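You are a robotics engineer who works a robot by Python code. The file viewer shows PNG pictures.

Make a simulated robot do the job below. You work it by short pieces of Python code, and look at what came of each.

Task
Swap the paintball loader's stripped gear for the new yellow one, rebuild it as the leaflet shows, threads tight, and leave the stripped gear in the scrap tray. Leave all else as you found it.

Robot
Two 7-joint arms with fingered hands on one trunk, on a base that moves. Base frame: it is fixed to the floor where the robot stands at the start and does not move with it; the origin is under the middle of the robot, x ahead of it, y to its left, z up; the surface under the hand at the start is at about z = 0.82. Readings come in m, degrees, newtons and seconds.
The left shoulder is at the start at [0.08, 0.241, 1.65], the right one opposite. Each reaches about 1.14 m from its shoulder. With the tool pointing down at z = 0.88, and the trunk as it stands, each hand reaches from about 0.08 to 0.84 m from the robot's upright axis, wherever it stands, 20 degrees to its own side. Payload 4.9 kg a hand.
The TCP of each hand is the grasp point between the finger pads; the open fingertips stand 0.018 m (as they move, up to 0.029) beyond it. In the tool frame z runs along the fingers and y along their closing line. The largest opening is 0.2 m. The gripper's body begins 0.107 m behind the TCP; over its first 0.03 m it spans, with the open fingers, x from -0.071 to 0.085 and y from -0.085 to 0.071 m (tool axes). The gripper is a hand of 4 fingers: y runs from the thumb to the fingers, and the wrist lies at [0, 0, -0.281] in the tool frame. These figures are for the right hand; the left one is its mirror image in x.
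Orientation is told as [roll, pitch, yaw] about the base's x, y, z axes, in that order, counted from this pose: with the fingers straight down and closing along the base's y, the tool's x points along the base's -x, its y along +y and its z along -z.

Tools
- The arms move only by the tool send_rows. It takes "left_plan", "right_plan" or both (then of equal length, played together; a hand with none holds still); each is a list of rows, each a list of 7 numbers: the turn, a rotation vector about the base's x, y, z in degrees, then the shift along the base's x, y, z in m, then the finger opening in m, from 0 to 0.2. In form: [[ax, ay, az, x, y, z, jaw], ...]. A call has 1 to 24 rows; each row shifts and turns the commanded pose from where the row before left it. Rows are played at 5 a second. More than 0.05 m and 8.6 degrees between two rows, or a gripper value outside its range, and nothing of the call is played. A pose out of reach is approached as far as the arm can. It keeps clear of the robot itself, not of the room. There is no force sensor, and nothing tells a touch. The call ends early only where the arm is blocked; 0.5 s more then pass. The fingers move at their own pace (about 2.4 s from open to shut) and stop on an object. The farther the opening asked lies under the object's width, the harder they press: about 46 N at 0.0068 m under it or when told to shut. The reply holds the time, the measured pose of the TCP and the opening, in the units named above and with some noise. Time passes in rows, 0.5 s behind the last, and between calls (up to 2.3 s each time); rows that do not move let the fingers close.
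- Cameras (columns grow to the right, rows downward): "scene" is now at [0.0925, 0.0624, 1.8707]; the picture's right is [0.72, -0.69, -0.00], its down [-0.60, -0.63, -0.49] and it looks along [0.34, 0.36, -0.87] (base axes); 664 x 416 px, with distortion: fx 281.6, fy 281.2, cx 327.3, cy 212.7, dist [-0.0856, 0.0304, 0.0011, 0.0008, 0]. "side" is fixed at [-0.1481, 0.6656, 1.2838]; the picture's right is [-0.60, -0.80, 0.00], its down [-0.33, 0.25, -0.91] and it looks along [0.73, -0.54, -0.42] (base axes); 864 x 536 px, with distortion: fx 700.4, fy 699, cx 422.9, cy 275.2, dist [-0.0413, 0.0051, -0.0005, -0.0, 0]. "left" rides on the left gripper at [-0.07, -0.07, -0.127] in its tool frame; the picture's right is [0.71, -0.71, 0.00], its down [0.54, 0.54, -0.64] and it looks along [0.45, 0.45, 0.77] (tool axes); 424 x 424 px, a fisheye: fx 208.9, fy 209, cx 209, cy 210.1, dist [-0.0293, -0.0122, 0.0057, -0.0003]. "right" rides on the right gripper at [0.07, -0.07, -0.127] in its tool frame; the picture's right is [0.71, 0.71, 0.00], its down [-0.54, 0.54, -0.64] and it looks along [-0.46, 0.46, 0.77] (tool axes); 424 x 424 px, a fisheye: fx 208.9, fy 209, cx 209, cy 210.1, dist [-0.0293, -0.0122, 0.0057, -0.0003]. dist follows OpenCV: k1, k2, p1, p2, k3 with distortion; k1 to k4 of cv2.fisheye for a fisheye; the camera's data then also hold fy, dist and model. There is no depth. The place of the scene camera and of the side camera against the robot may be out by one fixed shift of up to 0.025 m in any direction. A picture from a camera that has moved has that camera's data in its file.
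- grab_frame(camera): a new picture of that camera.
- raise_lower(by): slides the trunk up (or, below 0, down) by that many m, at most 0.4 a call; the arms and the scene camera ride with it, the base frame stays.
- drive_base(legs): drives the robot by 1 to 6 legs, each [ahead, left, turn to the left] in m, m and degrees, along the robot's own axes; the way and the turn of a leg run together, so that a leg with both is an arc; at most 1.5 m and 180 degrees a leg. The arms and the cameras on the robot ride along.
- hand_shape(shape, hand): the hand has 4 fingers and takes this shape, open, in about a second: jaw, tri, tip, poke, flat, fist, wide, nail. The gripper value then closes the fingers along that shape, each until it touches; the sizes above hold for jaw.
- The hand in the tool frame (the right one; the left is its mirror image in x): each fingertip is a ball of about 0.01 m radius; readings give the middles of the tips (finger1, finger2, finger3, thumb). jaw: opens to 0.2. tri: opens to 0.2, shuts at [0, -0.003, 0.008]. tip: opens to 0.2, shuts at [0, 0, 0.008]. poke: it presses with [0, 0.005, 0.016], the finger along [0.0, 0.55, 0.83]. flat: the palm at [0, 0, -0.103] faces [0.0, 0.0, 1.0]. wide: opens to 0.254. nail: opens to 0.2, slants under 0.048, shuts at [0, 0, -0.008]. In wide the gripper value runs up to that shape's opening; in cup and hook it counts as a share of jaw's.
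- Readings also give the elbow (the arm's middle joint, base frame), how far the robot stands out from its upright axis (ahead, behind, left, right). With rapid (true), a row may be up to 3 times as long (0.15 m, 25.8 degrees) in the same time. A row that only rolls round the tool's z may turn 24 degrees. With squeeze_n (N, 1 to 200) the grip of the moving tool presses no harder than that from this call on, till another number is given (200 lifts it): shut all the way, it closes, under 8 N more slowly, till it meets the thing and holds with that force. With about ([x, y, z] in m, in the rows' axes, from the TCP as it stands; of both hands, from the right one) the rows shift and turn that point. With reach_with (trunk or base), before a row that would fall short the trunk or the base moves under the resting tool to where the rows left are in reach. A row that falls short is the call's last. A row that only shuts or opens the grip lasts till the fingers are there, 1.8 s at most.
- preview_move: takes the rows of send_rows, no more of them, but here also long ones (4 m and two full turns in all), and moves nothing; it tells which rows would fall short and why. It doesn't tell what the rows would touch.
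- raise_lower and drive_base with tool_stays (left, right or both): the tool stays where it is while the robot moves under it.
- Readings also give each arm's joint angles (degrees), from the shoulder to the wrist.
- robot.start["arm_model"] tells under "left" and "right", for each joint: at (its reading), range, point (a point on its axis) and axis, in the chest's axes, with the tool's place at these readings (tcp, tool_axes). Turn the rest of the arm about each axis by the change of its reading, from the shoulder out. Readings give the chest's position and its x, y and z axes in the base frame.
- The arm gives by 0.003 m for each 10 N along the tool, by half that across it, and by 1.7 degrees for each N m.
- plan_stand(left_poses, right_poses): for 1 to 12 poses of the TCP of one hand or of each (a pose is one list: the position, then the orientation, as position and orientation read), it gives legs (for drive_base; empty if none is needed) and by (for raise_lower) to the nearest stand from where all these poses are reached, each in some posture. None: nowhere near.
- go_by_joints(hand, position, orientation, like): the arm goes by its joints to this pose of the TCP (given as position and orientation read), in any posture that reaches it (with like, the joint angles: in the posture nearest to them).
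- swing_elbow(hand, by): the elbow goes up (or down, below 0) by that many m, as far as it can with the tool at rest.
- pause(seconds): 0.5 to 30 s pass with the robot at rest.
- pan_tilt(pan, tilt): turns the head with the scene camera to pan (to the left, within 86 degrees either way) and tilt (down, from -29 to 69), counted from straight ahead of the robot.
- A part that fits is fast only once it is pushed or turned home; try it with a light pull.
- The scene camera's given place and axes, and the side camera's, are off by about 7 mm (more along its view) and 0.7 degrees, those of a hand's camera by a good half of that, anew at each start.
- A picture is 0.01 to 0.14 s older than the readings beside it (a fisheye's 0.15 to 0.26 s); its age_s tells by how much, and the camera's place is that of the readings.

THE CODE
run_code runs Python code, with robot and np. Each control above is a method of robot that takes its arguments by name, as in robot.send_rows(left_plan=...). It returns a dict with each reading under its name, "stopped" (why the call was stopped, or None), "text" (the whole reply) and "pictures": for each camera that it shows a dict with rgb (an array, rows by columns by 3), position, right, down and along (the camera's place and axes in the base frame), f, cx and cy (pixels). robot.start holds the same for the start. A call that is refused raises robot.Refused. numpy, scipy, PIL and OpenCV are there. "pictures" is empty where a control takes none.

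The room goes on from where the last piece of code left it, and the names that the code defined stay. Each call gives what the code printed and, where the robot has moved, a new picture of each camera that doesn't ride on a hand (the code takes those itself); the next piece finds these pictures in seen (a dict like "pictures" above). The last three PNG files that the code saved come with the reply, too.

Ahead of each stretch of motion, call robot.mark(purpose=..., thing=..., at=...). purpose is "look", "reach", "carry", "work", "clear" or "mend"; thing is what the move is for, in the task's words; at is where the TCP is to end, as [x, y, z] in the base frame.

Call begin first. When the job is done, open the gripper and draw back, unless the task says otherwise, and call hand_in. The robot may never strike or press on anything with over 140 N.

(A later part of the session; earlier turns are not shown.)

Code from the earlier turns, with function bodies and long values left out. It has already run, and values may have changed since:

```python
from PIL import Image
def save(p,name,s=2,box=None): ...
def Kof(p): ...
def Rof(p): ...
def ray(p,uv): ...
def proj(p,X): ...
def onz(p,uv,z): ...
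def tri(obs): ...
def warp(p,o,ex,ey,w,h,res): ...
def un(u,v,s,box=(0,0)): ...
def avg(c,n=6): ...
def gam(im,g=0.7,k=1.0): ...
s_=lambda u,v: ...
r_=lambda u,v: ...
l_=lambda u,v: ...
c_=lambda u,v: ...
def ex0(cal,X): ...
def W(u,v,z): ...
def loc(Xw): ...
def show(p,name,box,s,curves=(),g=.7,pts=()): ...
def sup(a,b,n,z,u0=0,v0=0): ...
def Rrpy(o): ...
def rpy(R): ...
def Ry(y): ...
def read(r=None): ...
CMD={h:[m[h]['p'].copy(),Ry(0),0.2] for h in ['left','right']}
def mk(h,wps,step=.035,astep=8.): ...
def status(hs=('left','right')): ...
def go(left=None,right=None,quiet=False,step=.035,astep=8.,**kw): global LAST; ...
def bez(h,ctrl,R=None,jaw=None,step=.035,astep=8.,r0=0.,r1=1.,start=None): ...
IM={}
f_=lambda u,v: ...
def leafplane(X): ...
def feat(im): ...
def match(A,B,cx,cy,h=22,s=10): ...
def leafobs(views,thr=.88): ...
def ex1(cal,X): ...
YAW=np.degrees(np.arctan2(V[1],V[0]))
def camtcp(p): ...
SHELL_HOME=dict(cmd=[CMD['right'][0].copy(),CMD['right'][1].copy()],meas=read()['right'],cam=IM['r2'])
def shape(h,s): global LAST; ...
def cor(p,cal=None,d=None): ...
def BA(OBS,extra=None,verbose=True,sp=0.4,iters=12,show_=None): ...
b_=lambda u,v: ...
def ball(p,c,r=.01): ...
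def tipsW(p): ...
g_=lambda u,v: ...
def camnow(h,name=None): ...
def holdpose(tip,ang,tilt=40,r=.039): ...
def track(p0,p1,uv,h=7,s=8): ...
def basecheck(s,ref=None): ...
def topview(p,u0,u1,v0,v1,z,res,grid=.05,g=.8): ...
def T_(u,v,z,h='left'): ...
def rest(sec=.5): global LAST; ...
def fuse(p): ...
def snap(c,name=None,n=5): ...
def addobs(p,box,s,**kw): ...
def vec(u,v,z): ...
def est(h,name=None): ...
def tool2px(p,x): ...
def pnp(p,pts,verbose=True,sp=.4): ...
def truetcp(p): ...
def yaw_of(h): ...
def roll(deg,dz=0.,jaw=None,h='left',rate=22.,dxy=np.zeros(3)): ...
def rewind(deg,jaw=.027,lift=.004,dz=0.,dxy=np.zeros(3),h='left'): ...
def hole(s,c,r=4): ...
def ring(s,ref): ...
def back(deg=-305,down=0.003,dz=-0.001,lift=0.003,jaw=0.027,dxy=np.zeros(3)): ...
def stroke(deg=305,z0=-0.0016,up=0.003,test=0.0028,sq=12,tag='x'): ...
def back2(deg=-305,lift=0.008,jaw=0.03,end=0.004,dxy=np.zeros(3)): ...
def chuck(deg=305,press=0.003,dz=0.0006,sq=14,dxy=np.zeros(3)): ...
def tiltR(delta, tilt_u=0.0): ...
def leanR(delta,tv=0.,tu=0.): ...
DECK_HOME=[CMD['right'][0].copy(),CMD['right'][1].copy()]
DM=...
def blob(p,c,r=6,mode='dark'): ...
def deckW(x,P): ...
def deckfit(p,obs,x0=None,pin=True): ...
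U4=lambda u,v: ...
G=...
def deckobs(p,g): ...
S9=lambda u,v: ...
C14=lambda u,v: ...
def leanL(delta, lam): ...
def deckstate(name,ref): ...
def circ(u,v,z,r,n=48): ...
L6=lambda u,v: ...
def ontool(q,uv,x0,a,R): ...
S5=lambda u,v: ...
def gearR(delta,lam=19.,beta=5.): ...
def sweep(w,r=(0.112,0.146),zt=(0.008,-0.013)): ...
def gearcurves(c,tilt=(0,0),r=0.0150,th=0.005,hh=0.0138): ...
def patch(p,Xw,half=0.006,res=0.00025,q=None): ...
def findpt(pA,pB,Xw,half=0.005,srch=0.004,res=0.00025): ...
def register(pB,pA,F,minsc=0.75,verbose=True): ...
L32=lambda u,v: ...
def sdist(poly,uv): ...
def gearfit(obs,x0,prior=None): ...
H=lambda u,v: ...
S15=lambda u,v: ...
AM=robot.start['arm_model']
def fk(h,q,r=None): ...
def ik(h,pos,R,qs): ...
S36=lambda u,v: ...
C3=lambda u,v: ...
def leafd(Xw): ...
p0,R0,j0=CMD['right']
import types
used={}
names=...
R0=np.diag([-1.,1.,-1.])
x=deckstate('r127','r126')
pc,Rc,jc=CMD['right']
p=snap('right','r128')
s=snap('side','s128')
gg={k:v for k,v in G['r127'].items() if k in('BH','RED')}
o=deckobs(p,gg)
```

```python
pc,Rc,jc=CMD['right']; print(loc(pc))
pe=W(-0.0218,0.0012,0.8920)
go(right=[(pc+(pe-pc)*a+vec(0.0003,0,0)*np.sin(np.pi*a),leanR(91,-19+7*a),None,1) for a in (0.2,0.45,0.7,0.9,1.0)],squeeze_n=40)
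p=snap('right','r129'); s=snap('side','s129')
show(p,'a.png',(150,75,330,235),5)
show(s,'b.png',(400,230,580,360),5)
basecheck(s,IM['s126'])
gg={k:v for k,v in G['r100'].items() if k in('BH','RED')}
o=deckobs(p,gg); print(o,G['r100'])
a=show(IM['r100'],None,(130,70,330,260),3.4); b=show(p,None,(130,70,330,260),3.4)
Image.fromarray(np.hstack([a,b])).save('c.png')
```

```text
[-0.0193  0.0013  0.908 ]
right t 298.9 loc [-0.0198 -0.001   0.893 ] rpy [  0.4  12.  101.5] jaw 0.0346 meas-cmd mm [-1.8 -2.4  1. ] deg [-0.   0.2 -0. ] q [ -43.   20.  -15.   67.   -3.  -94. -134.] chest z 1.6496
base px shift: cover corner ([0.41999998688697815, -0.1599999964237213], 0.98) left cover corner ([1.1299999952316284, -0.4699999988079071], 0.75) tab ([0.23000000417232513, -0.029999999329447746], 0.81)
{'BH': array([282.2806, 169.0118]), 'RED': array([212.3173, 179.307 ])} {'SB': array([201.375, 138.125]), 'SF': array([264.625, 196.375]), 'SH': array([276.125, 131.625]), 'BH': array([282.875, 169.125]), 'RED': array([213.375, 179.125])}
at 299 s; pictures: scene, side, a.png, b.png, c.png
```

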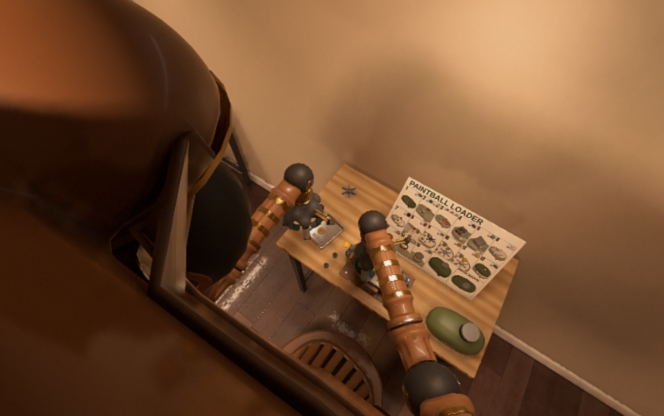

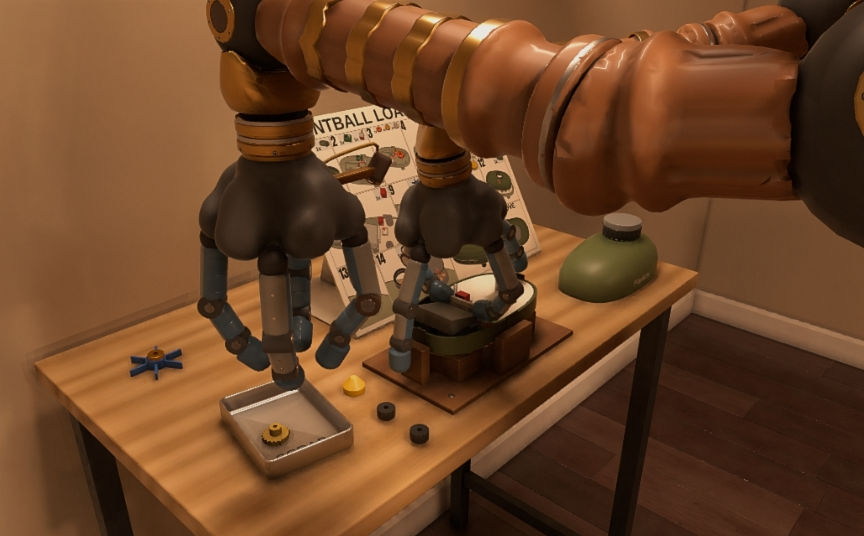

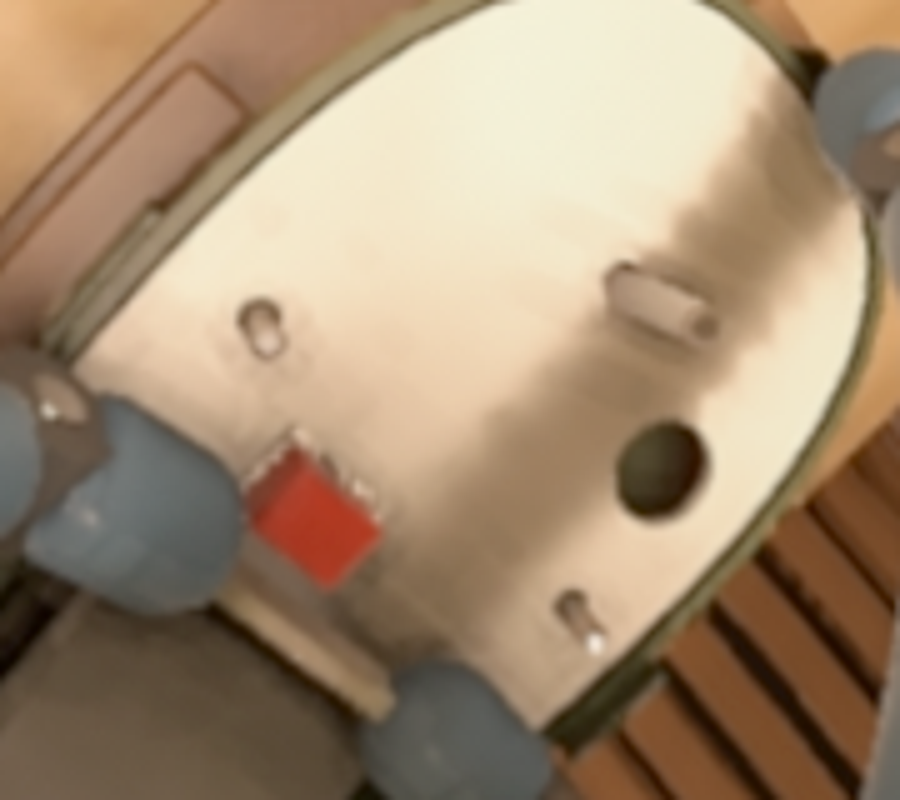

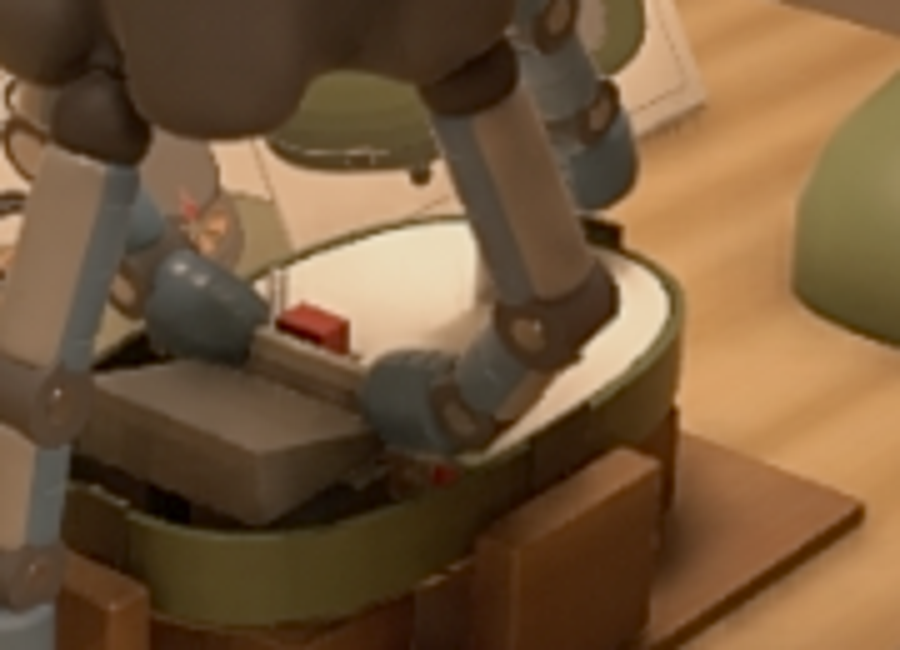

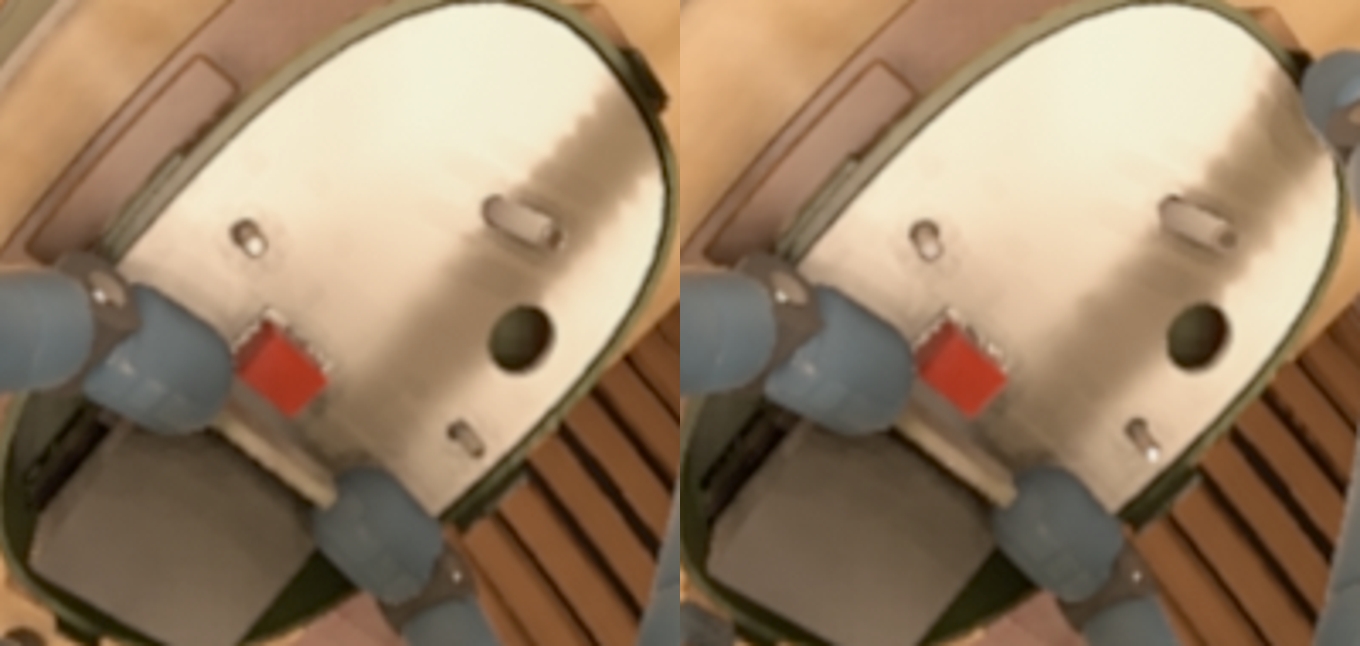

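```python
def pp(n):
    v=globals().get(n)
    try:
        if isinstance(v,(list,tuple)) and np.shape(v[1])==(3,3): print(n,loc(v[0]),'rpy',(rpy(v[1])-[0,0,YAW]).round(1),v[2:] )
        else: print(n,loc(np.array(v)))
    except Exception as e: print(n,v)
for n in ['NF_AT','NF_PARK','NB_PARK','FRONT_FREE','BACK_FREE','RSTAND','HOLD_R','SHELL_PARK','SHELL_HOME','CONE_HOME','CONE_PARK','PADDLE_PARK','PADDLE_HOME']: pp(n)
status()
for k,p in IM.items():
    if k.startswith('l') and 'rd' in p:
        try: print(k,loc(camtcp(p)[0]),'cmd',loc(p['cmd'][0]),(rpy(p['cmd'][1])-[0,0,YAW]).round(0),'jaw %.4f'%p['rd']['jaw'],'q7 %.0f'%p['rd']['q'][6], 'd' in p)
        except Exception as e: print(k,e)
```

```text
ray([-37.1,  -7.2,  15.7,  99.7,   1.6, -93.2,  32.2])}, 'cmd': [array([0.4608, 0.1111, 0.8958]), array([[-0.1812,  0.9834,  0.    ],
       [ 0.9834,  0.1812,  0.    ],
       [ 0.    , -0.    , -1.    ]])], 'raw': (array([0.4592, 0.1112, 0.8977]), array([[-0.1833,  0.983 , -0.0054],
       [ 0.983 ,  0.1834,  0.0079],
       [ 0.0088, -0.0038, -1.    ]])), 'fused': True}}
left t 298.9 loc [-0.303  -0.038   0.9685] rpy [ -0.1   0.1 -34.4] jaw 0.0360 meas-cmd mm [ 0.3  1.  -1. ] deg [-0.   0.1  0.2] q [-32. -26.  48. 116.  19. -98.  45.] chest z 1.6496
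right t 298.9 loc [-0.0198 -0.001   0.893 ] rpy [  0.4  12.  101.5] jaw 0.0346 meas-cmd mm [-1.8 -2.4  1. ] deg [-0.   0.2 -0. ] q [ -43.   20.  -15.   67.   -3.  -94. -134.] chest z 1.6496
l9 [ 0.0537 -0.0012  0.9563] cmd [ 0.0512 -0.0005  0.955 ] [   0.    0. -165.] jaw 0.0639 q7 -41 True
l10 [0.0493 0.0001 0.9199] cmd [0.0483 0.0004 0.9194] [   0.    0. -165.] jaw 0.0472 q7 -41 False
l11 [ 0.0512 -0.0011  0.9207] cmd [ 0.0498 -0.0004  0.9194] [   0.    0. -165.] jaw 0.0255 q7 -41 False
l12 [ 0.053  -0.0015  0.9266] cmd [ 0.0498 -0.0004  0.9254] [   0.    0. -165.] jaw 0.0258 q7 -41 False
l13 [ 0.0511 -0.0001  0.9244] cmd [ 0.0493 -0.0004  0.9189] [   0.    0. -165.] jaw 0.0257 q7 -41 False
l14 [ 0.0514 -0.0013  0.9213] cmd [ 0.0488 -0.0004  0.9194] [   0.    0. -165.] jaw 0.0266 q7 -41 False
l16 [ 0.0503 -0.0011  0.9255] cmd [ 0.0488 -0.0004  0.9244] [   0.    0. -165.] jaw 0.0252 q7 -41 False
l17 [ 0.0521 -0.0024  0.9681] cmd [ 0.0488 -0.0004  0.9664] [   0.    0. -165.] jaw 0.0261 q7 -41 True
l18 [-0.1674  0.0398  0.8413] cmd [-0.1677  0.0409  0.84  ] [   0.    0. -135.] jaw 0.0261 q7 -39 False
l19 [-0.1667  0.038   0.8812] cmd [-0.1677  0.0409  0.88  ] [   0.    0. -135.] jaw 0.0465 q7 -38 False
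l20 [ 0.0505 -0.0019  0.9508] cmd [0.0486 0.0005 0.949 ] [  0.   0. -90.] jaw 0.0359 q7 32 False
l21 [ 0.0497 -0.0012  0.8987] cmd [0.0486 0.0005 0.897 ] [  0.   0. -90.] jaw 0.0364 q7 32 True
l22 [ 0.049 -0.001  0.898] cmd [0.0492 0.0005 0.8958] [  0.   0. -90.] jaw 0.0213 q7 32 False
l23 [ 0.0492 -0.0001  0.9004] cmd [0.0492 0.0005 0.8993] [  0.   0. -90.] jaw 0.0196 q7 32 False
l24 [0.0498 0.0003 0.9516] cmd [0.0492 0.0005 0.9493] [  0.   0. -90.] jaw 0.0186 q7 32 True
l25 [-0.3011  0.2607  0.8339] cmd [-0.3012  0.261   0.8345] [  0.   0. -90.] jaw 0.0180 q7 -27 False
l26 [-0.3005  0.2607  0.8317] cmd [-0.3012  0.261   0.831 ] [  0.   0. -90.] jaw 0.0182 q7 -27 False
l27 [-0.3009  0.2607  0.8823] cmd [-0.3012  0.261   0.881 ] [  0.   0. -90.] jaw 0.0385 q7 -29 False
l28 [ 0.0108 -0.0377  0.9463] cmd [ 0.0083 -0.0348  0.9435] [ 0.  0. 80.] jaw 0.0359 q7 -148 True
l29 [ 0.0095 -0.0358  0.9158] cmd [ 0.0063 -0.0341  0.9138] [ 0.  0. 80.] jaw 0.0359 q7 -148 True
l29b [ 0.0095 -0.0358  0.9158] cmd [ 0.0063 -0.0341  0.9138] [ 0.  0. 80.] jaw 0.0359 q7 -148 False
l30 [ 0.0091 -0.0372  0.9193] cmd [ 0.0063 -0.0346  0.9138] [ 0.  0. 80.] jaw 0.0080 q7 -148 False
l31 [ 0.0076 -0.0349  0.92  ] cmd [ 0.0063 -0.0346  0.9138] [  0.   0. 168.] jaw 0.0060 q7 -68 False
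l32 [ 0.009  -0.0348  0.9178] cmd [ 0.0063 -0.0346  0.9158] [  0.   0. 168.] jaw 0.0334 q7 -67 False
l33 [ 0.0089 -0.0371  0.9094] cmd [ 0.0063 -0.0367  0.909 ] [  0.   0. 168.] jaw 0.0160 q7 -67 False
l34 [ 0.0083 -0.038   0.9102] cmd [ 0.0063 -0.0367  0.91  ] [ 0.  0. 28.] jaw 0.0156 q7 144 False
l35 [ 0.0096 -0.0387  0.9138] cmd [ 0.0059 -0.0361  0.91  ] [ 0.  0. 83.] jaw 0.0272 q7 -146 False
l36 [ 0.0067 -0.0394  0.9152] cmd [ 0.0056 -0.0358  0.9092] [ 0.  0. 28.] jaw 0.0260 q7 144 False
l37 [ 0.0086 -0.0379  0.9112] cmd [ 0.0056 -0.0358  0.9102] [ 0.  0. 83.] jaw 0.0338 q7 -145 False
l38 [ 0.0101 -0.0376  0.9147] cmd [ 0.007  -0.0346  0.9105] [ 0.  0. 83.] jaw 0.0234 q7 -145 False
l60 [ 0.0101 -0.0376  0.9147] cmd [ 0.007  -0.0346  0.9105] [ 0.  0. 83.] jaw 0.0234 q7 -145 False
l61 [ 0.0106 -0.0356  0.9109] cmd [ 0.007  -0.0346  0.9063] [ 0.  0. 83.] jaw 0.0295 q7 -146 False
l62 [ 0.009  -0.037   0.9094] cmd [ 0.007  -0.0346  0.9079] [ 0.  0. 83.] jaw 0.0250 q7 -145 False
l63 [ 0.0098 -0.0373  0.9106] cmd [ 0.007  -0.0346  0.9085] [ 0.  0. 28.] jaw 0.0250 q7 144 False
l64 [ 0.0084 -0.0364  0.9116] cmd [ 0.007  -0.0346  0.9113] [ 0.  0. 28.] jaw 0.0251 q7 143 False
l65 [ 0.009  -0.0368  0.9137] cmd [ 0.007  -0.0346  0.9143] [ 0.  0. 28.] jaw 0.0251 q7 143 False
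l66 [ 0.0103 -0.037   0.9125] cmd [ 0.007  -0.0346  0.9103] [ 0.  0. 83.] jaw 0.0278 q7 -146 False
l68 [ 0.0089 -0.0364  0.9128] cmd [ 0.007  -0.0346  0.9111] [ 0.  0. 83.] jaw 0.0268 q7 -146 False
l72 [ 0.0088 -0.0371  0.9343] cmd [ 0.007  -0.0346  0.9335] [ 0.  0. 28.] jaw 0.0245 q7 143 False
l73 [-0.1768 -0.0251  0.8415] cmd [-0.1784 -0.0228  0.8428] [  0.   0. -45.] jaw 0.0246 q7 51 False
l74 [-0.1525 -0.0173  0.9535] cmd [-0.1524 -0.0178  0.953 ] [  0.   0. -60.] jaw 0.0609 q7 40 False
l75 [0.0083 0.035  0.9305] cmd [0.008  0.0362 0.9295] [  0.   0. -88.] jaw 0.0447 q7 26 False
l76 [0.0104 0.0353 0.9008] cmd [0.0084 0.0363 0.8987] [  0.   0. -96.] jaw 0.0165 q7 19 False
l77 [0.0092 0.037  0.9003] cmd [0.0084 0.0363 0.8987] [  0.   0. -54.] jaw 0.0156 q7 60 False
l78 [0.0105 0.0359 0.8954] cmd [0.0084 0.0363 0.8952] [  0.   0. -90.] jaw 0.0319 q7 24 False
l79 [0.0104 0.0356 0.8954] cmd [0.0084 0.0363 0.8952] [  0.   0. -90.] jaw 0.0155 q7 24 False
l80 [0.01   0.0389 0.8967] cmd [0.0084 0.0363 0.8952] [  0.   0. -57.] jaw 0.0138 q7 53 False
l81 [0.0105 0.0343 0.965 ] cmd [0.008  0.0352 0.9645] [  0.   0. -97.] jaw 0.0666 q7 18 False
l82 [0.0102 0.0363 0.9275] cmd [0.0068 0.0371 0.9275] [ 0.  0. 83.] jaw 0.0337 q7 -161 False
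l83 [0.0066 0.0337 0.9156] cmd [0.0045 0.0365 0.9155] [ 0.  0. 83.] jaw 0.0229 q7 -161 False
l85 [0.0058 0.0338 0.9164] cmd [0.0052 0.0367 0.9126] [ 0.  0. 28.] jaw 0.0222 q7 142 False
l86 [0.0098 0.0356 0.9172] cmd [0.006  0.0372 0.9161] [ 0.  0. 83.] jaw 0.0301 q7 -162 False
l87 [0.0082 0.0352 0.9162] cmd [0.0055 0.0372 0.9179] [ 0.  0. 83.] jaw 0.0296 q7 -161 False
l88 [0.0097 0.0373 0.9114] cmd [0.0055 0.0372 0.9098] [0. 0. 5.] jaw 0.0289 q7 118 False
l91 [0.0087 0.0351 0.9341] cmd [0.0055 0.0372 0.9363] [0. 0. 5.] jaw 0.0226 q7 118 False
l92 [-0.1828 -0.0783  0.8404] cmd [-0.184  -0.0765  0.8418] [  0.   0. -45.] jaw 0.0226 q7 60 False
l93 [-0.2552 -0.009   0.9729] cmd [-0.257  -0.0085  0.9745] [  0.   0. -80.] jaw 0.0509 q7 20 False
l108 [-0.2854  0.001   0.9715] cmd [-0.287   0.0015  0.9745] [  0.   0. -80.] jaw 0.0509 q7 15 False
l109 [0.0202 0.0169 0.9208] cmd [0.017  0.018  0.9245] [ -0. -19.   8.] jaw 0.0222 q7 133 False
l110 [0.0174 0.0178 0.8914] cmd [0.0162 0.0197 0.8945] [  5. -19.   2.] jaw 0.0192 q7 131 True
l111 [0.0183 0.0197 0.882 ] cmd [0.0164 0.0208 0.8843] [  5. -19.   2.] jaw 0.0189 q7 131 True
l112 [0.0182 0.0186 0.8806] cmd [0.0164 0.0208 0.8827] [  5. -19.   2.] jaw 0.0077 q7 132 True
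l113 [0.0166 0.0186 0.8996] cmd [0.0164 0.0208 0.9037] [  5. -19.   2.] jaw 0.0067 q7 131 True
l114 [-0.2821  0.0306  0.844 ] cmd [-0.285   0.0315  0.8465] [   0.    0. -102.] jaw 0.0062 q7 -12 False
l115 [-0.3347  0.1475  0.846 ] cmd [-0.3358  0.148   0.849 ] [  5. -19. -92.] jaw 0.0223 q7 -17 False
l116 [-0.3337  0.1478  0.8324] cmd [-0.3349  0.148   0.8362] [  5. -19. -92.] jaw 0.0223 q7 -17 False
l117 [-0.334   0.1465  0.833 ] cmd [-0.3349  0.147   0.8362] [  5. -19. -92.] jaw 0.0046 q7 -18 False
l118 [-0.3329  0.1465  0.8623] cmd [-0.3349  0.147   0.8662] [  5. -19. -92.] jaw 0.0046 q7 -15 False
l119 [0.0211 0.0177 0.9058] cmd [0.0164 0.0208 0.9072] [  5. -19.   2.] jaw 0.0046 q7 41 True
l120 [0.0197 0.0185 0.8981] cmd [0.0162 0.0208 0.9004] [  5. -19.   2.] jaw 0.0047 q7 41 True
l121 [0.0183 0.0192 0.8917] cmd [0.0164 0.0208 0.8944] [  5. -19.   2.] jaw 0.0047 q7 42 True
l122 [0.0191 0.0193 0.8829] cmd [0.0182 0.0205 0.8852] [  5. -19.   2.] jaw 0.0047 q7 42 True
l123 [0.0203 0.0188 0.8836] cmd [0.0182 0.0205 0.8864] [  5. -19.   2.] jaw 0.0184 q7 42 False
l125 [-0.3025 -0.0381  0.9685] cmd [-0.302  -0.0385  0.9695] [  0.   0. -45.] jaw 0.1873 q7 45 False
at 299 s; pictures: none, as the robot has not moved
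```

```python
for n in ['NF_AT','NF_PARK','NB_PARK','FRONT_FREE','BACK_FREE','RSTAND','HOLD_R','SHELL_PARK','SHELL_HOME','CONE_HOME','PADDLE_PARK','PADDLE_HOME']:
    v=globals().get(n)
    if isinstance(v,dict):
        print(n,'dict',list(v.keys())[:12], loc(v['cmd'][0]) if 'cmd' in v else '')
    else: pp(n)
ims=[show(IM[n],None,(140,110,280,250),3.2) for n in ['l66','l68','l72','l73','l88','l91','l92','l65']]
Image.fromarray(np.vstack([np.hstack(ims[:4]),np.hstack(ims[4:])])).save('a.png')
show(IM['s129'],'b.png',(330,365,450,455),8)
for n in ['l72','l73','l91','l92']: print(n,IM[n]['rd']['tips'].round(4).tolist())
```

```text
NF_AT [-0.1775 -0.0246]
NF_PARK [-0.1784 -0.0228  0.8428]
NB_PARK [-0.184  -0.0765  0.8418]
FRONT_FREE [ 0.007  -0.0346  0.9155] rpy [ 0.  0. 28.] []
BACK_FREE [0.0055 0.0372 0.9163] rpy [0. 0. 5.] []
RSTAND [ 0.1422 -0.1147  0.8941]
HOLD_R [ 0.1222 -0.0397  0.8741] rpy [ 40.   0. -30.] []
SHELL_PARK dict ['cmd', 'cam'] [ 0.32  -0.015  0.842]
SHELL_HOME dict ['cmd', 'meas', 'cam'] [0.    0.    0.909]
CONE_HOME dict ['cmd', 'cam'] [ 0.0498 -0.0004  0.9194]
PADDLE_PARK dict ['cmd', 'cam'] [-0.3012  0.261   0.831 ]
PADDLE_HOME dict ['cmd', 'cam'] [0.0492 0.0005 0.8958]
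l72 [[-0.0174, -0.0008, 0.0061], [0.0013, 0.0167, 0.0058], [0.0181, 0.0003, 0.0063], [-0.0005, -0.0168, 0.0061]]
l73 [[-0.0174, -0.0008, 0.0061], [-0.0002, 0.017, 0.0064], [0.0181, 0.0003, 0.0063], [-0.0005, -0.0168, 0.0061]]
l91 [[-0.0159, 0.0, 0.0053], [-0.0011, 0.0163, 0.0063], [0.0175, -0.0014, 0.0067], [0.0, -0.0169, 0.0055]]
l92 [[-0.0171, 0.0, 0.0055], [-0.0011, 0.0163, 0.0063], [0.0175, -0.0014, 0.0067], [0.0, -0.0169, 0.0055]]
at 299 s; pictures: a.png, b.png
```

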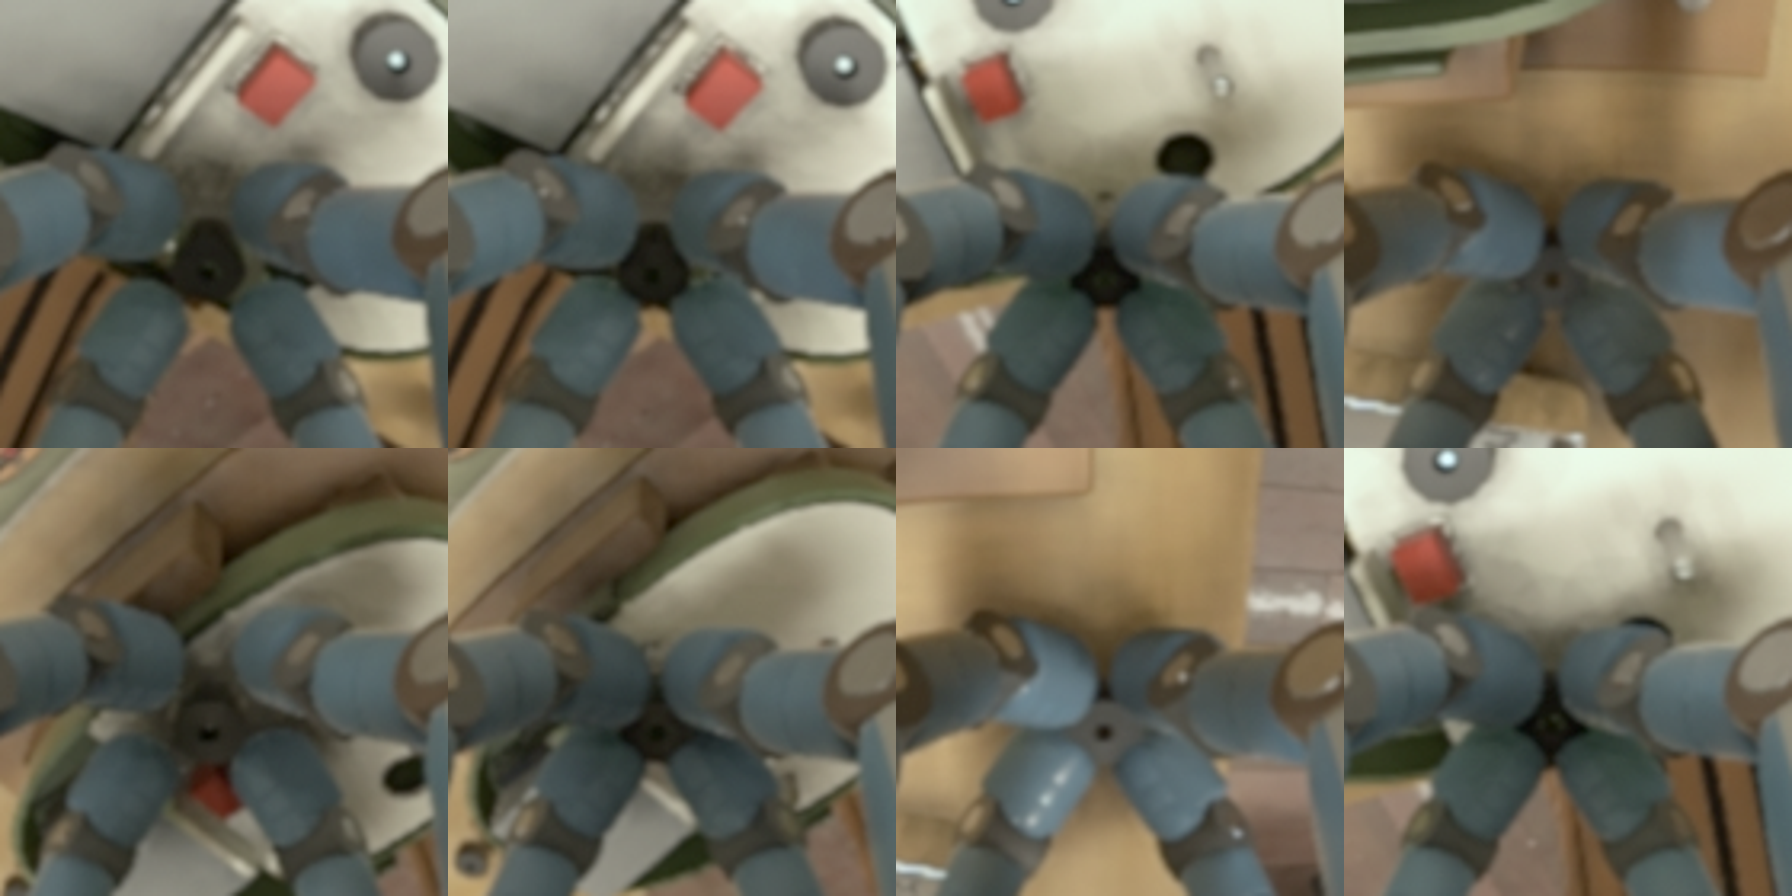

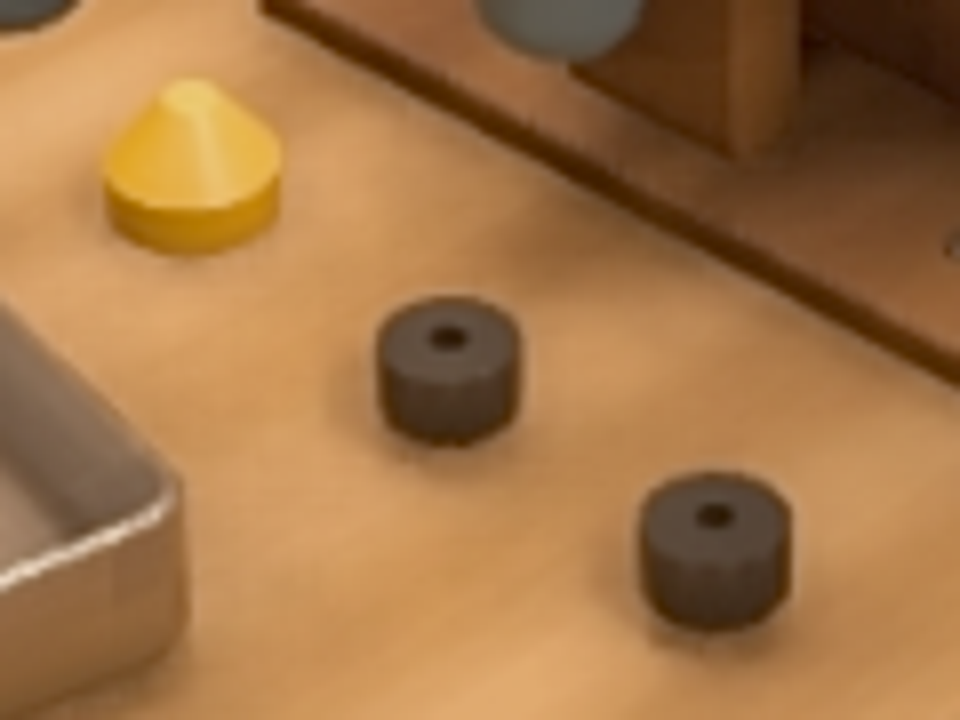

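```python
for k,p in IM.items():
    if k.startswith('r') and 'rd' in p:
        try: print(k,loc(camtcp(p)[0]),'cmd',loc(p['cmd'][0]),(rpy(p['cmd'][1])-[0,0,YAW]).round(0),'jaw %.4f'%p['rd']['jaw'],'q',p['rd']['q'].round(0))
        except Exception as e: print(k,e)
print(SHELL_HOME['meas'] if not isinstance(SHELL_HOME['meas'],dict) else {k:(v if k!='tips' else v.round(3).tolist()) for k,v in SHELL_HOME['meas'].items()})
print([ (j['range']) for j in (AM['right']['joints'] if 'joints' in AM['right'] else [])])
```

```text
r13 [ 0.1269 -0.0459  0.8966] cmd [ 0.1262 -0.0437  0.8951] [ 40.   0. -30.] jaw 0.0594 q [-11. -18.  -5. 100.  35. -61. -66.]
r14 [ 0.1266 -0.0453  0.8956] cmd [ 0.1262 -0.0437  0.8951] [ 40.   0. -30.] jaw 0.0594 q [-11. -18.  -5. 100.  35. -61. -66.]
r15 [ 0.1229 -0.0408  0.8781] cmd [ 0.1222 -0.0397  0.8741] [ 40.   0. -30.] jaw 0.0600 q [-11. -17.  -5.  96.  36. -58. -68.]
r16 [ 0.1215 -0.0403  0.8783] cmd [ 0.1222 -0.0397  0.8741] [ 40.   0. -30.] jaw 0.0596 q [-11. -17.  -5.  96.  36. -58. -68.]
r17 [ 0.1233 -0.0401  0.879 ] cmd [ 0.1222 -0.0397  0.8741] [ 40.   0. -30.] jaw 0.0597 q [-11. -17.  -5.  96.  37. -58. -68.]
r20 [ 0.1434 -0.1164  0.8941] cmd [ 0.1422 -0.1147  0.8941] [ 40.   0. -30.] jaw 0.0592 q [-11. -27.  -3. 105.  37. -60. -70.]
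r21 [ 0.1433 -0.1164  0.8941] cmd [ 0.1422 -0.1147  0.8941] [ 40.   0. -30.] jaw 0.0592 q [-11. -27.  -3. 105.  37. -60. -70.]
r24 [ 0.1434 -0.1165  0.8941] cmd [ 0.1422 -0.1147  0.8941] [ 40.   0. -30.] jaw 0.0592 q [-11. -27.  -3. 105.  37. -60. -70.]
r60 [ 0.1427 -0.1165  0.8948] cmd [ 0.1422 -0.1147  0.8941] [ 40.   0. -30.] jaw 0.0592 q [-11. -27.  -3. 105.  37. -60. -70.]
r93 [ 0.0695 -0.0616  0.9858] cmd [ 0.07  -0.06   0.985] [ 0. -7. -0.] jaw 0.1924 q [-26.  -4. -20. 108.  -5. -99. -55.]
r94 [-0.0228 -0.0127  0.9226] cmd [-0.0227 -0.0115  0.9217] [ 0. -7. -0.] jaw 0.0177 q [-31.   9. -25.  86.  -1. -89. -45.]
r95 [-0.0219 -0.012   0.9003] cmd [-0.0221 -0.01    0.8988] [ 0. -7. -0.] jaw 0.0000 q [-31.   9. -25.  82.  -1. -86. -45.]
r96 [-0.0219 -0.0112  0.9066] cmd [-0.0221 -0.01    0.9058] [ 0. -7. -0.] jaw 0.0000 q [-31.   9. -25.  83.  -1. -87. -45.]
r97 [-0.0227 -0.0123  0.8963] cmd [-0.0228 -0.01    0.8945] [ 0. -7. -0.] jaw 0.0001 q [-31.   9. -25.  82.  -1. -85. -45.]
r98 [-0.0212 -0.0106  0.9042] cmd [-0.0228 -0.01    0.9035] [ 0. -7. -0.] jaw 0.0000 q [-31.   9. -25.  83.  -1. -86. -45.]
r99 [-0.021  -0.0031  0.9191] cmd [-0.023  -0.0002  0.9177] [ 0. 11. 91.] jaw 0.0471 q [ -27.   21.  -38.   72.    6.  -98. -128.]
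r100 [-0.0209 -0.0014  0.8921] cmd [-0.0227  0.001   0.8918] [ 0. 11. 91.] jaw 0.0367 q [ -28.   22.  -38.   68.    6.  -94. -128.]
r101 [-0.0207 -0.0018  0.9005] cmd [-0.0227  0.001   0.9008] [ 0. 11. 91.] jaw 0.0364 q [ -27.   21.  -39.   69.    6.  -95. -128.]
r102 [-0.0213 -0.0009  0.9026] cmd [-0.0227  0.001   0.9018] [ 0. 19. 91.] jaw 0.0362 q [ -32.   26.  -40.   61.    6.  -98. -125.]
r103 [-0.0213 -0.0009  0.9026] cmd [-0.0227  0.001   0.9018] [ 0. 19. 91.] jaw 0.0362 q [ -32.   26.  -40.   61.    6.  -98. -125.]
r104 [-0.0213 -0.0009  0.9026] cmd [-0.0227  0.001   0.9018] [ 0. 19. 91.] jaw 0.0362 q [ -32.   26.  -40.   61.    6.  -98. -125.]
r105 [-0.0215 -0.0007  0.9026] cmd [-0.0227  0.001   0.9018] [ 0. 19. 91.] jaw 0.0362 q [ -32.   26.  -40.   61.    6.  -98. -125.]
r106 [-0.0208 -0.0014  0.9118] cmd [-0.0227  0.001   0.9118] [ 0. 19. 91.] jaw 0.0362 q [ -32.   26.  -40.   63.    6. -100. -125.]
r107 [-0.0209 -0.0012  0.9276] cmd [-0.0227  0.001   0.9278] [ 0. 19. 91.] jaw 0.0344 q [ -31.   26.  -40.   66.    5. -102. -125.]
r108 [ 0.3066 -0.023   0.9844] cmd [ 0.305 -0.02   0.985] [ 0. 21. 91.] jaw 0.0350 q [   6.   -3.  -31.  105.  -23. -106. -172.]
r109 [ 0.3067 -0.0233  0.9849] cmd [ 0.305 -0.02   0.985] [ 0. 21. 91.] jaw 0.0349 q [   6.   -3.  -31.  105.  -23. -106. -172.]
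r110 [ 0.306  -0.0207  0.9239] cmd [ 0.304  -0.018   0.9235] [ 0. 11. 91.] jaw 0.0350 q [ -18.   -4.   -2.  100.  -11.  -97. -172.]
r125 [ 0.3048 -0.021   0.9239] cmd [ 0.304  -0.018   0.9235] [ 0. 11. 91.] jaw 0.0351 q [ -18.   -4.   -2.  100.  -11.  -97. -172.]
r126 [-0.0207 -0.002   0.9372] cmd [-0.0227  0.001   0.936 ] [ 0. 19. 91.] jaw 0.0342 q [ -45.   22.  -16.   68.   -6. -104. -133.]
r127 [-0.0174 -0.0012  0.9275] cmd [-0.019   0.0013  0.927 ] [ 0. 19. 91.] jaw 0.0343 q [ -44.   22.  -17.   66.   -6. -102. -133.]
r128 [-0.0185 -0.0025  0.9083] cmd [-0.0193  0.0013  0.908 ] [ 0. 19. 91.] jaw 0.0343 q [ -45.   22.  -17.   64.   -6.  -99. -132.]
r129 [-0.0206 -0.0015  0.8926] cmd [-0.0218  0.0012  0.892 ] [ 0. 12. 91.] jaw 0.0346 q [ -43.   20.  -15.   67.   -3.  -94. -134.]
{'p': array([0.4482, 0.1596, 0.9078]), 'R': array([[-0.8221,  0.5693,  0.0024],
       [ 0.5693,  0.8221,  0.0004],
       [-0.0017,  0.0017, -1.    ]]), 'jaw': 0.1367, 'tips': [[0.077, -0.002, 0.008], [-0.002, 0.08, 0.008], [-0.081, 0.002, 0.008], [0.001, -0.078, 0.008]], 'q': array([-31.2,  11.7, -20. ,  80.8,   3.8, -91.7,  -4.4])}
[]
at 299 s; pictures: none, as the robot has not moved
```

```python
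robot.mark(purpose='clear',thing='deck',at=list(map(float,W(0.32,-0.015,0.985))))
pc,Rc,jc=CMD['right']
go(right=[(pc,Rc,0.047,1)],quiet=True,squeeze_n=40)
print(read()['right']['jaw'])
p1=pc+vec(-0.001,0,0.008); p2=pc+vec(-0.002,0,0.026)
wr=[(p1,Rc,0.047,1),(p2,Rc,0.047,1)]+bez('right',[W(-0.024,0,0.99),W(0.12,-0.02,1.0),W(0.32,-0.015,0.985)],Ry(YAW-45),jaw=0.17,astep=8.4,r0=0.03,start=(p2,Rc,0.047))
print(len(wr))
for w in wr[::2]:
    sp=[w[0]+w[1]@np.array([sg*0.146,0,-0.012]) for sg in (1,-1)]
    print(loc(w[0]).round(3),[loc(a).round(3).tolist() for a in sp],[round(leafd(a)-0.012,3) for a in sp])
pl,Rl,jl=CMD['left']
wl=bez('left',[W(-0.24,-0.03,0.96),W(-0.179,-0.023,0.94),W(-0.1784,-0.0228,0.868)],None,jaw=0.036,step=0.024)
wl=[(pl,Rl,jl,1)]*(len(wr)-len(wl))+wl
print(len(wl),sum(1 for w in wl if w[0] is pl))
rows,_=mk('right',wr); print(np.abs(np.array(rows)[:,3:6]).max(),np.linalg.norm(np.array(rows)[:,:3],axis=1).max())
go(left=wl,right=wr)
s=snap('side','s130'); p=snap('left','l130')
show(s,'b.png',(400,230,580,360),5)
show(p,'a.png',(140,110,280,250),6,curves=[circ(-0.1775,-0.0246,0.836,0.010)])
```

```text
0.0481
23
[-0.023  0.001  0.9  ] [[0.117, 0.004, 0.942], [-0.168, -0.001, 0.881]] [np.float64(0.152), 0.988]
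[-0.023  0.001  0.928] [[0.117, 0.003, 0.97], [-0.168, -0.002, 0.91]] [np.float64(0.166), 0.988]
[-0.01  -0.001  0.951] [[0.129, -0.023, 0.992], [-0.154, 0.021, 0.934]] [np.float64(0.2), 0.988]
[ 0.019 -0.004  0.97 ] [[0.15, -0.057, 1.009], [-0.117, 0.049, 0.955]] [np.float64(0.238), 0.988]
[ 0.056 -0.008  0.981] [[0.17, -0.093, 1.017], [-0.061, 0.079, 0.969]] [np.float64(0.273), np.float64(0.101)]
[ 0.099 -0.011  0.987] [[0.185, -0.126, 1.019], [0.01, 0.105, 0.98]] [np.float64(0.302), np.float64(0.083)]
[ 0.143 -0.013  0.99 ] [[0.193, -0.149, 1.017], [0.091, 0.124, 0.987]] [np.float64(0.321), np.float64(0.071)]
[ 0.188 -0.015  0.991] [[0.197, -0.159, 1.013], [0.176, 0.131, 0.993]] [np.float64(0.328), np.float64(0.066)]
[ 0.229 -0.016  0.99 ] [[0.2, -0.158, 1.008], [0.257, 0.128, 0.996]] [np.float64(0.325), np.float64(0.07)]
[ 0.266 -0.016  0.988] [[0.204, -0.148, 1.004], [0.328, 0.117, 0.997]] [np.float64(0.313), np.float64(0.081)]
[ 0.297 -0.015  0.987] [[0.21, -0.133, 1.0], [0.384, 0.102, 0.997]] [np.float64(0.298), np.float64(0.093)]
[ 0.32  -0.015  0.985] [[0.217, -0.118, 0.997], [0.423, 0.088, 0.997]] [np.float64(0.285), np.float64(0.105)]
23 13
0.022135201275261494 8.35737108453771
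left t 305.5 loc [-0.1793 -0.0213  0.8696] rpy [ -0.1   0.2 -34.4] jaw 0.0360 meas-cmd mm [1.3 1.2 1.6] deg [0.  0.2 0.2] q [-35. -21.  34. 104.  12. -86.  58.] chest z 1.6503
right t 305.5 loc [ 0.3216 -0.0172  0.9852] rpy [  0.    0.1 -34.5] jaw 0.1627 meas-cmd mm [-1.9 -2.   0.2] deg [0.1 0.1 0.1] q [ -21.   -4.    9.  109.    1. -105.  -44.] chest z 1.6503
at 306 s; pictures: scene, side, b.png, a.png
```

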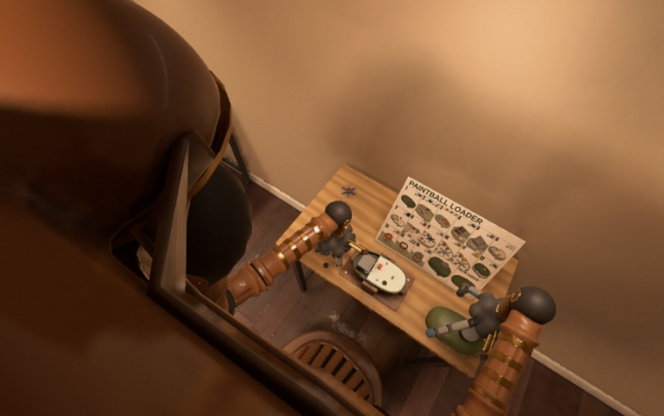

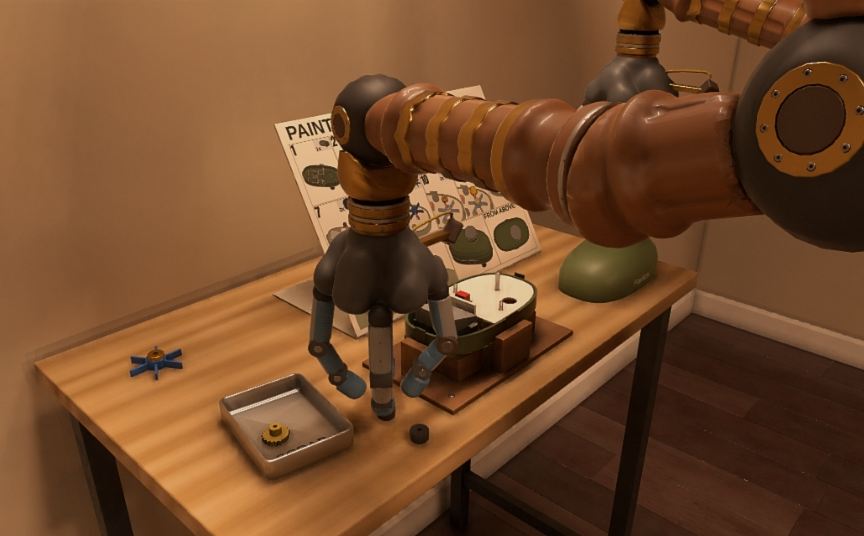

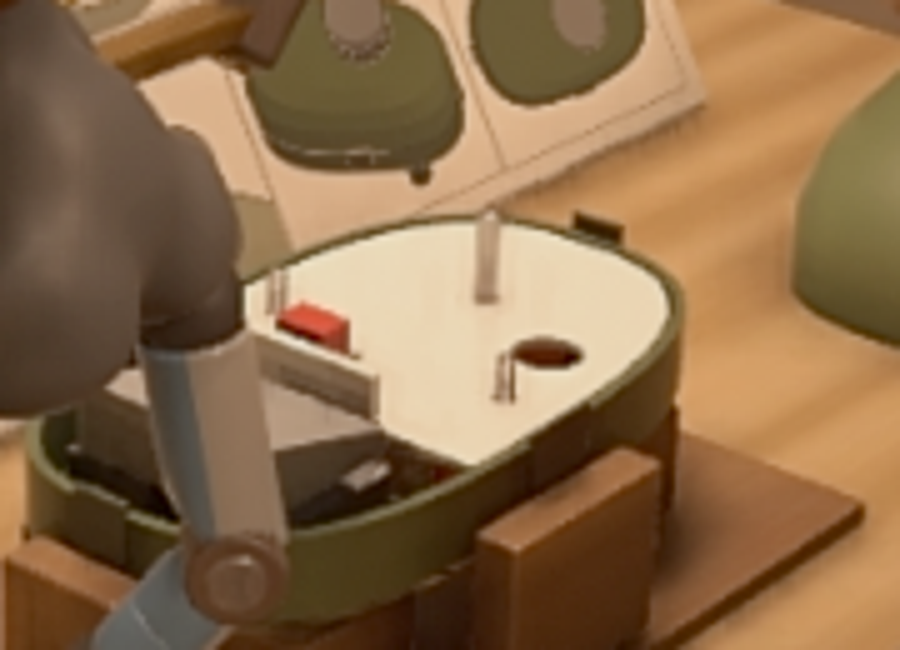

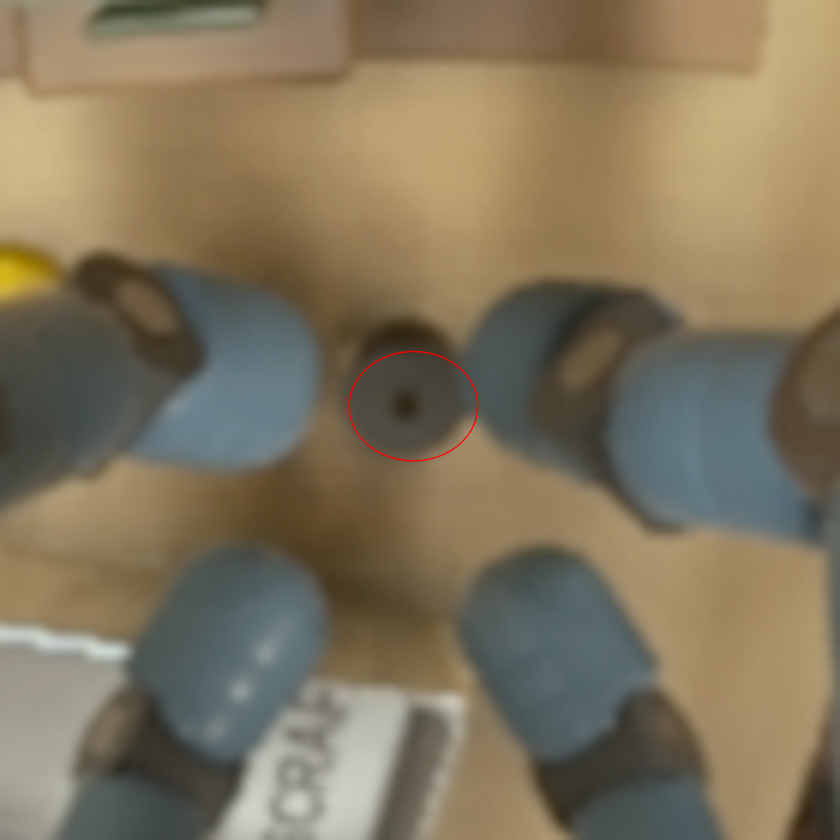

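```python
p=IM['l130']; c=blob(p,un(405,405,6,(140,110)),4); print(c)
for z in (0.834,0.8355,0.837): print(z,loc(onz(cor(p),c,z)))
print('tcp',loc(camtcp(p)[0]))
s=IM['s129']; cs=un(448,337,8,(330,365)); print(tri([(cor(p),c),(cor(s),np.array(cs))])); print(loc(tri([(cor(p),c),(cor(s),np.array(cs))])[0]))
for n in ['l73','l72','l92','l91','l65']:
    q=IM[n]; cc=blob(q,un(*{'l73':(1553-1344,279),'l72':(1106-896,279),'l92':(1104-896,733-448),'l91':(657-448,733-448),'l65':(1553-1344,723-448)}[n],3.2,(140,110)),3); a,R=camtcp(q)
    qq=dict(q); qq['d']=np.zeros(6); d=ray(cor(qq),cc); o=cor(qq)['position']; dl=R.T@d; ol=R.T@(o-a)
    # closest to tool axis
    tt=-(ol[:2]@dl[:2])/(dl[:2]@dl[:2]); print(n,cc.round(1),'closest to axis',((ol+dl*tt)*1e3).round(1))
```

```text
[207.1058 177.1381]
0.834 [-0.1784 -0.0234  0.834 ]
0.8355 [-0.1775 -0.0234  0.8355]
0.837 [-0.1766 -0.0234  0.837 ]
tcp [-0.1797 -0.0214  0.8693]
(array([0.3955, 0.33  , 0.834 ]), [0.0007, 0.0007])
[-0.1779 -0.024   0.834 ]
l73 [204.7 197.2] closest to axis [ 0.  -0.   5.5]
l72 [205.2 197.7] closest to axis [ 0.3 -0.3  4.9]
l92 [204.5 198.8] closest to axis [-0.   0.   3.4]
l91 [205.1 198.5] closest to axis [ 0.3 -0.3  3.9]
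l65 [204.3 196.6] closest to axis [-0.2  0.2  6.3]
at 306 s; pictures: none, as the robot has not moved
```

```python
robot.mark(purpose='reach',thing='front thumb nut',at=list(map(float,W(-0.1779,-0.0238,0.842))))
pl,Rl,jl=CMD['left']
pg=W(-0.1778,-0.0240,0.8415)
go(left=[(W(-0.1778,-0.0240,0.856),Rl,0.034,1),(W(-0.1778,-0.0240,0.846),Rl,0.031,1),(pg,Rl,0.028,1),(None,None,0.008,1),(None,None,0.008,1)],squeeze_n=12)
t=read()['left']['tips']; print(t.round(4).tolist())
p=snap('left','l131'); s=snap('side','s131')
show(p,'a.png',(160,150,250,240),8)
show(s,'b.png',(330,355,450,455),7)
```

```text
left t 307.6 loc [-0.1781 -0.0245  0.8425] rpy [ -0.1   0.1 -34.4] jaw 0.0275 meas-cmd mm [-0.5  0.2  1. ] deg [-0.   0.1  0.2] q [-35. -21.  34. 100.  11. -82.  57.] chest z 1.6503
[[-0.0173, 0.0002, 0.0051], [0.0003, 0.0157, 0.005], [0.0165, -0.0001, 0.0055], [-0.0001, -0.0183, 0.0049]]
at 308 s; pictures: scene, side, a.png, b.png
```

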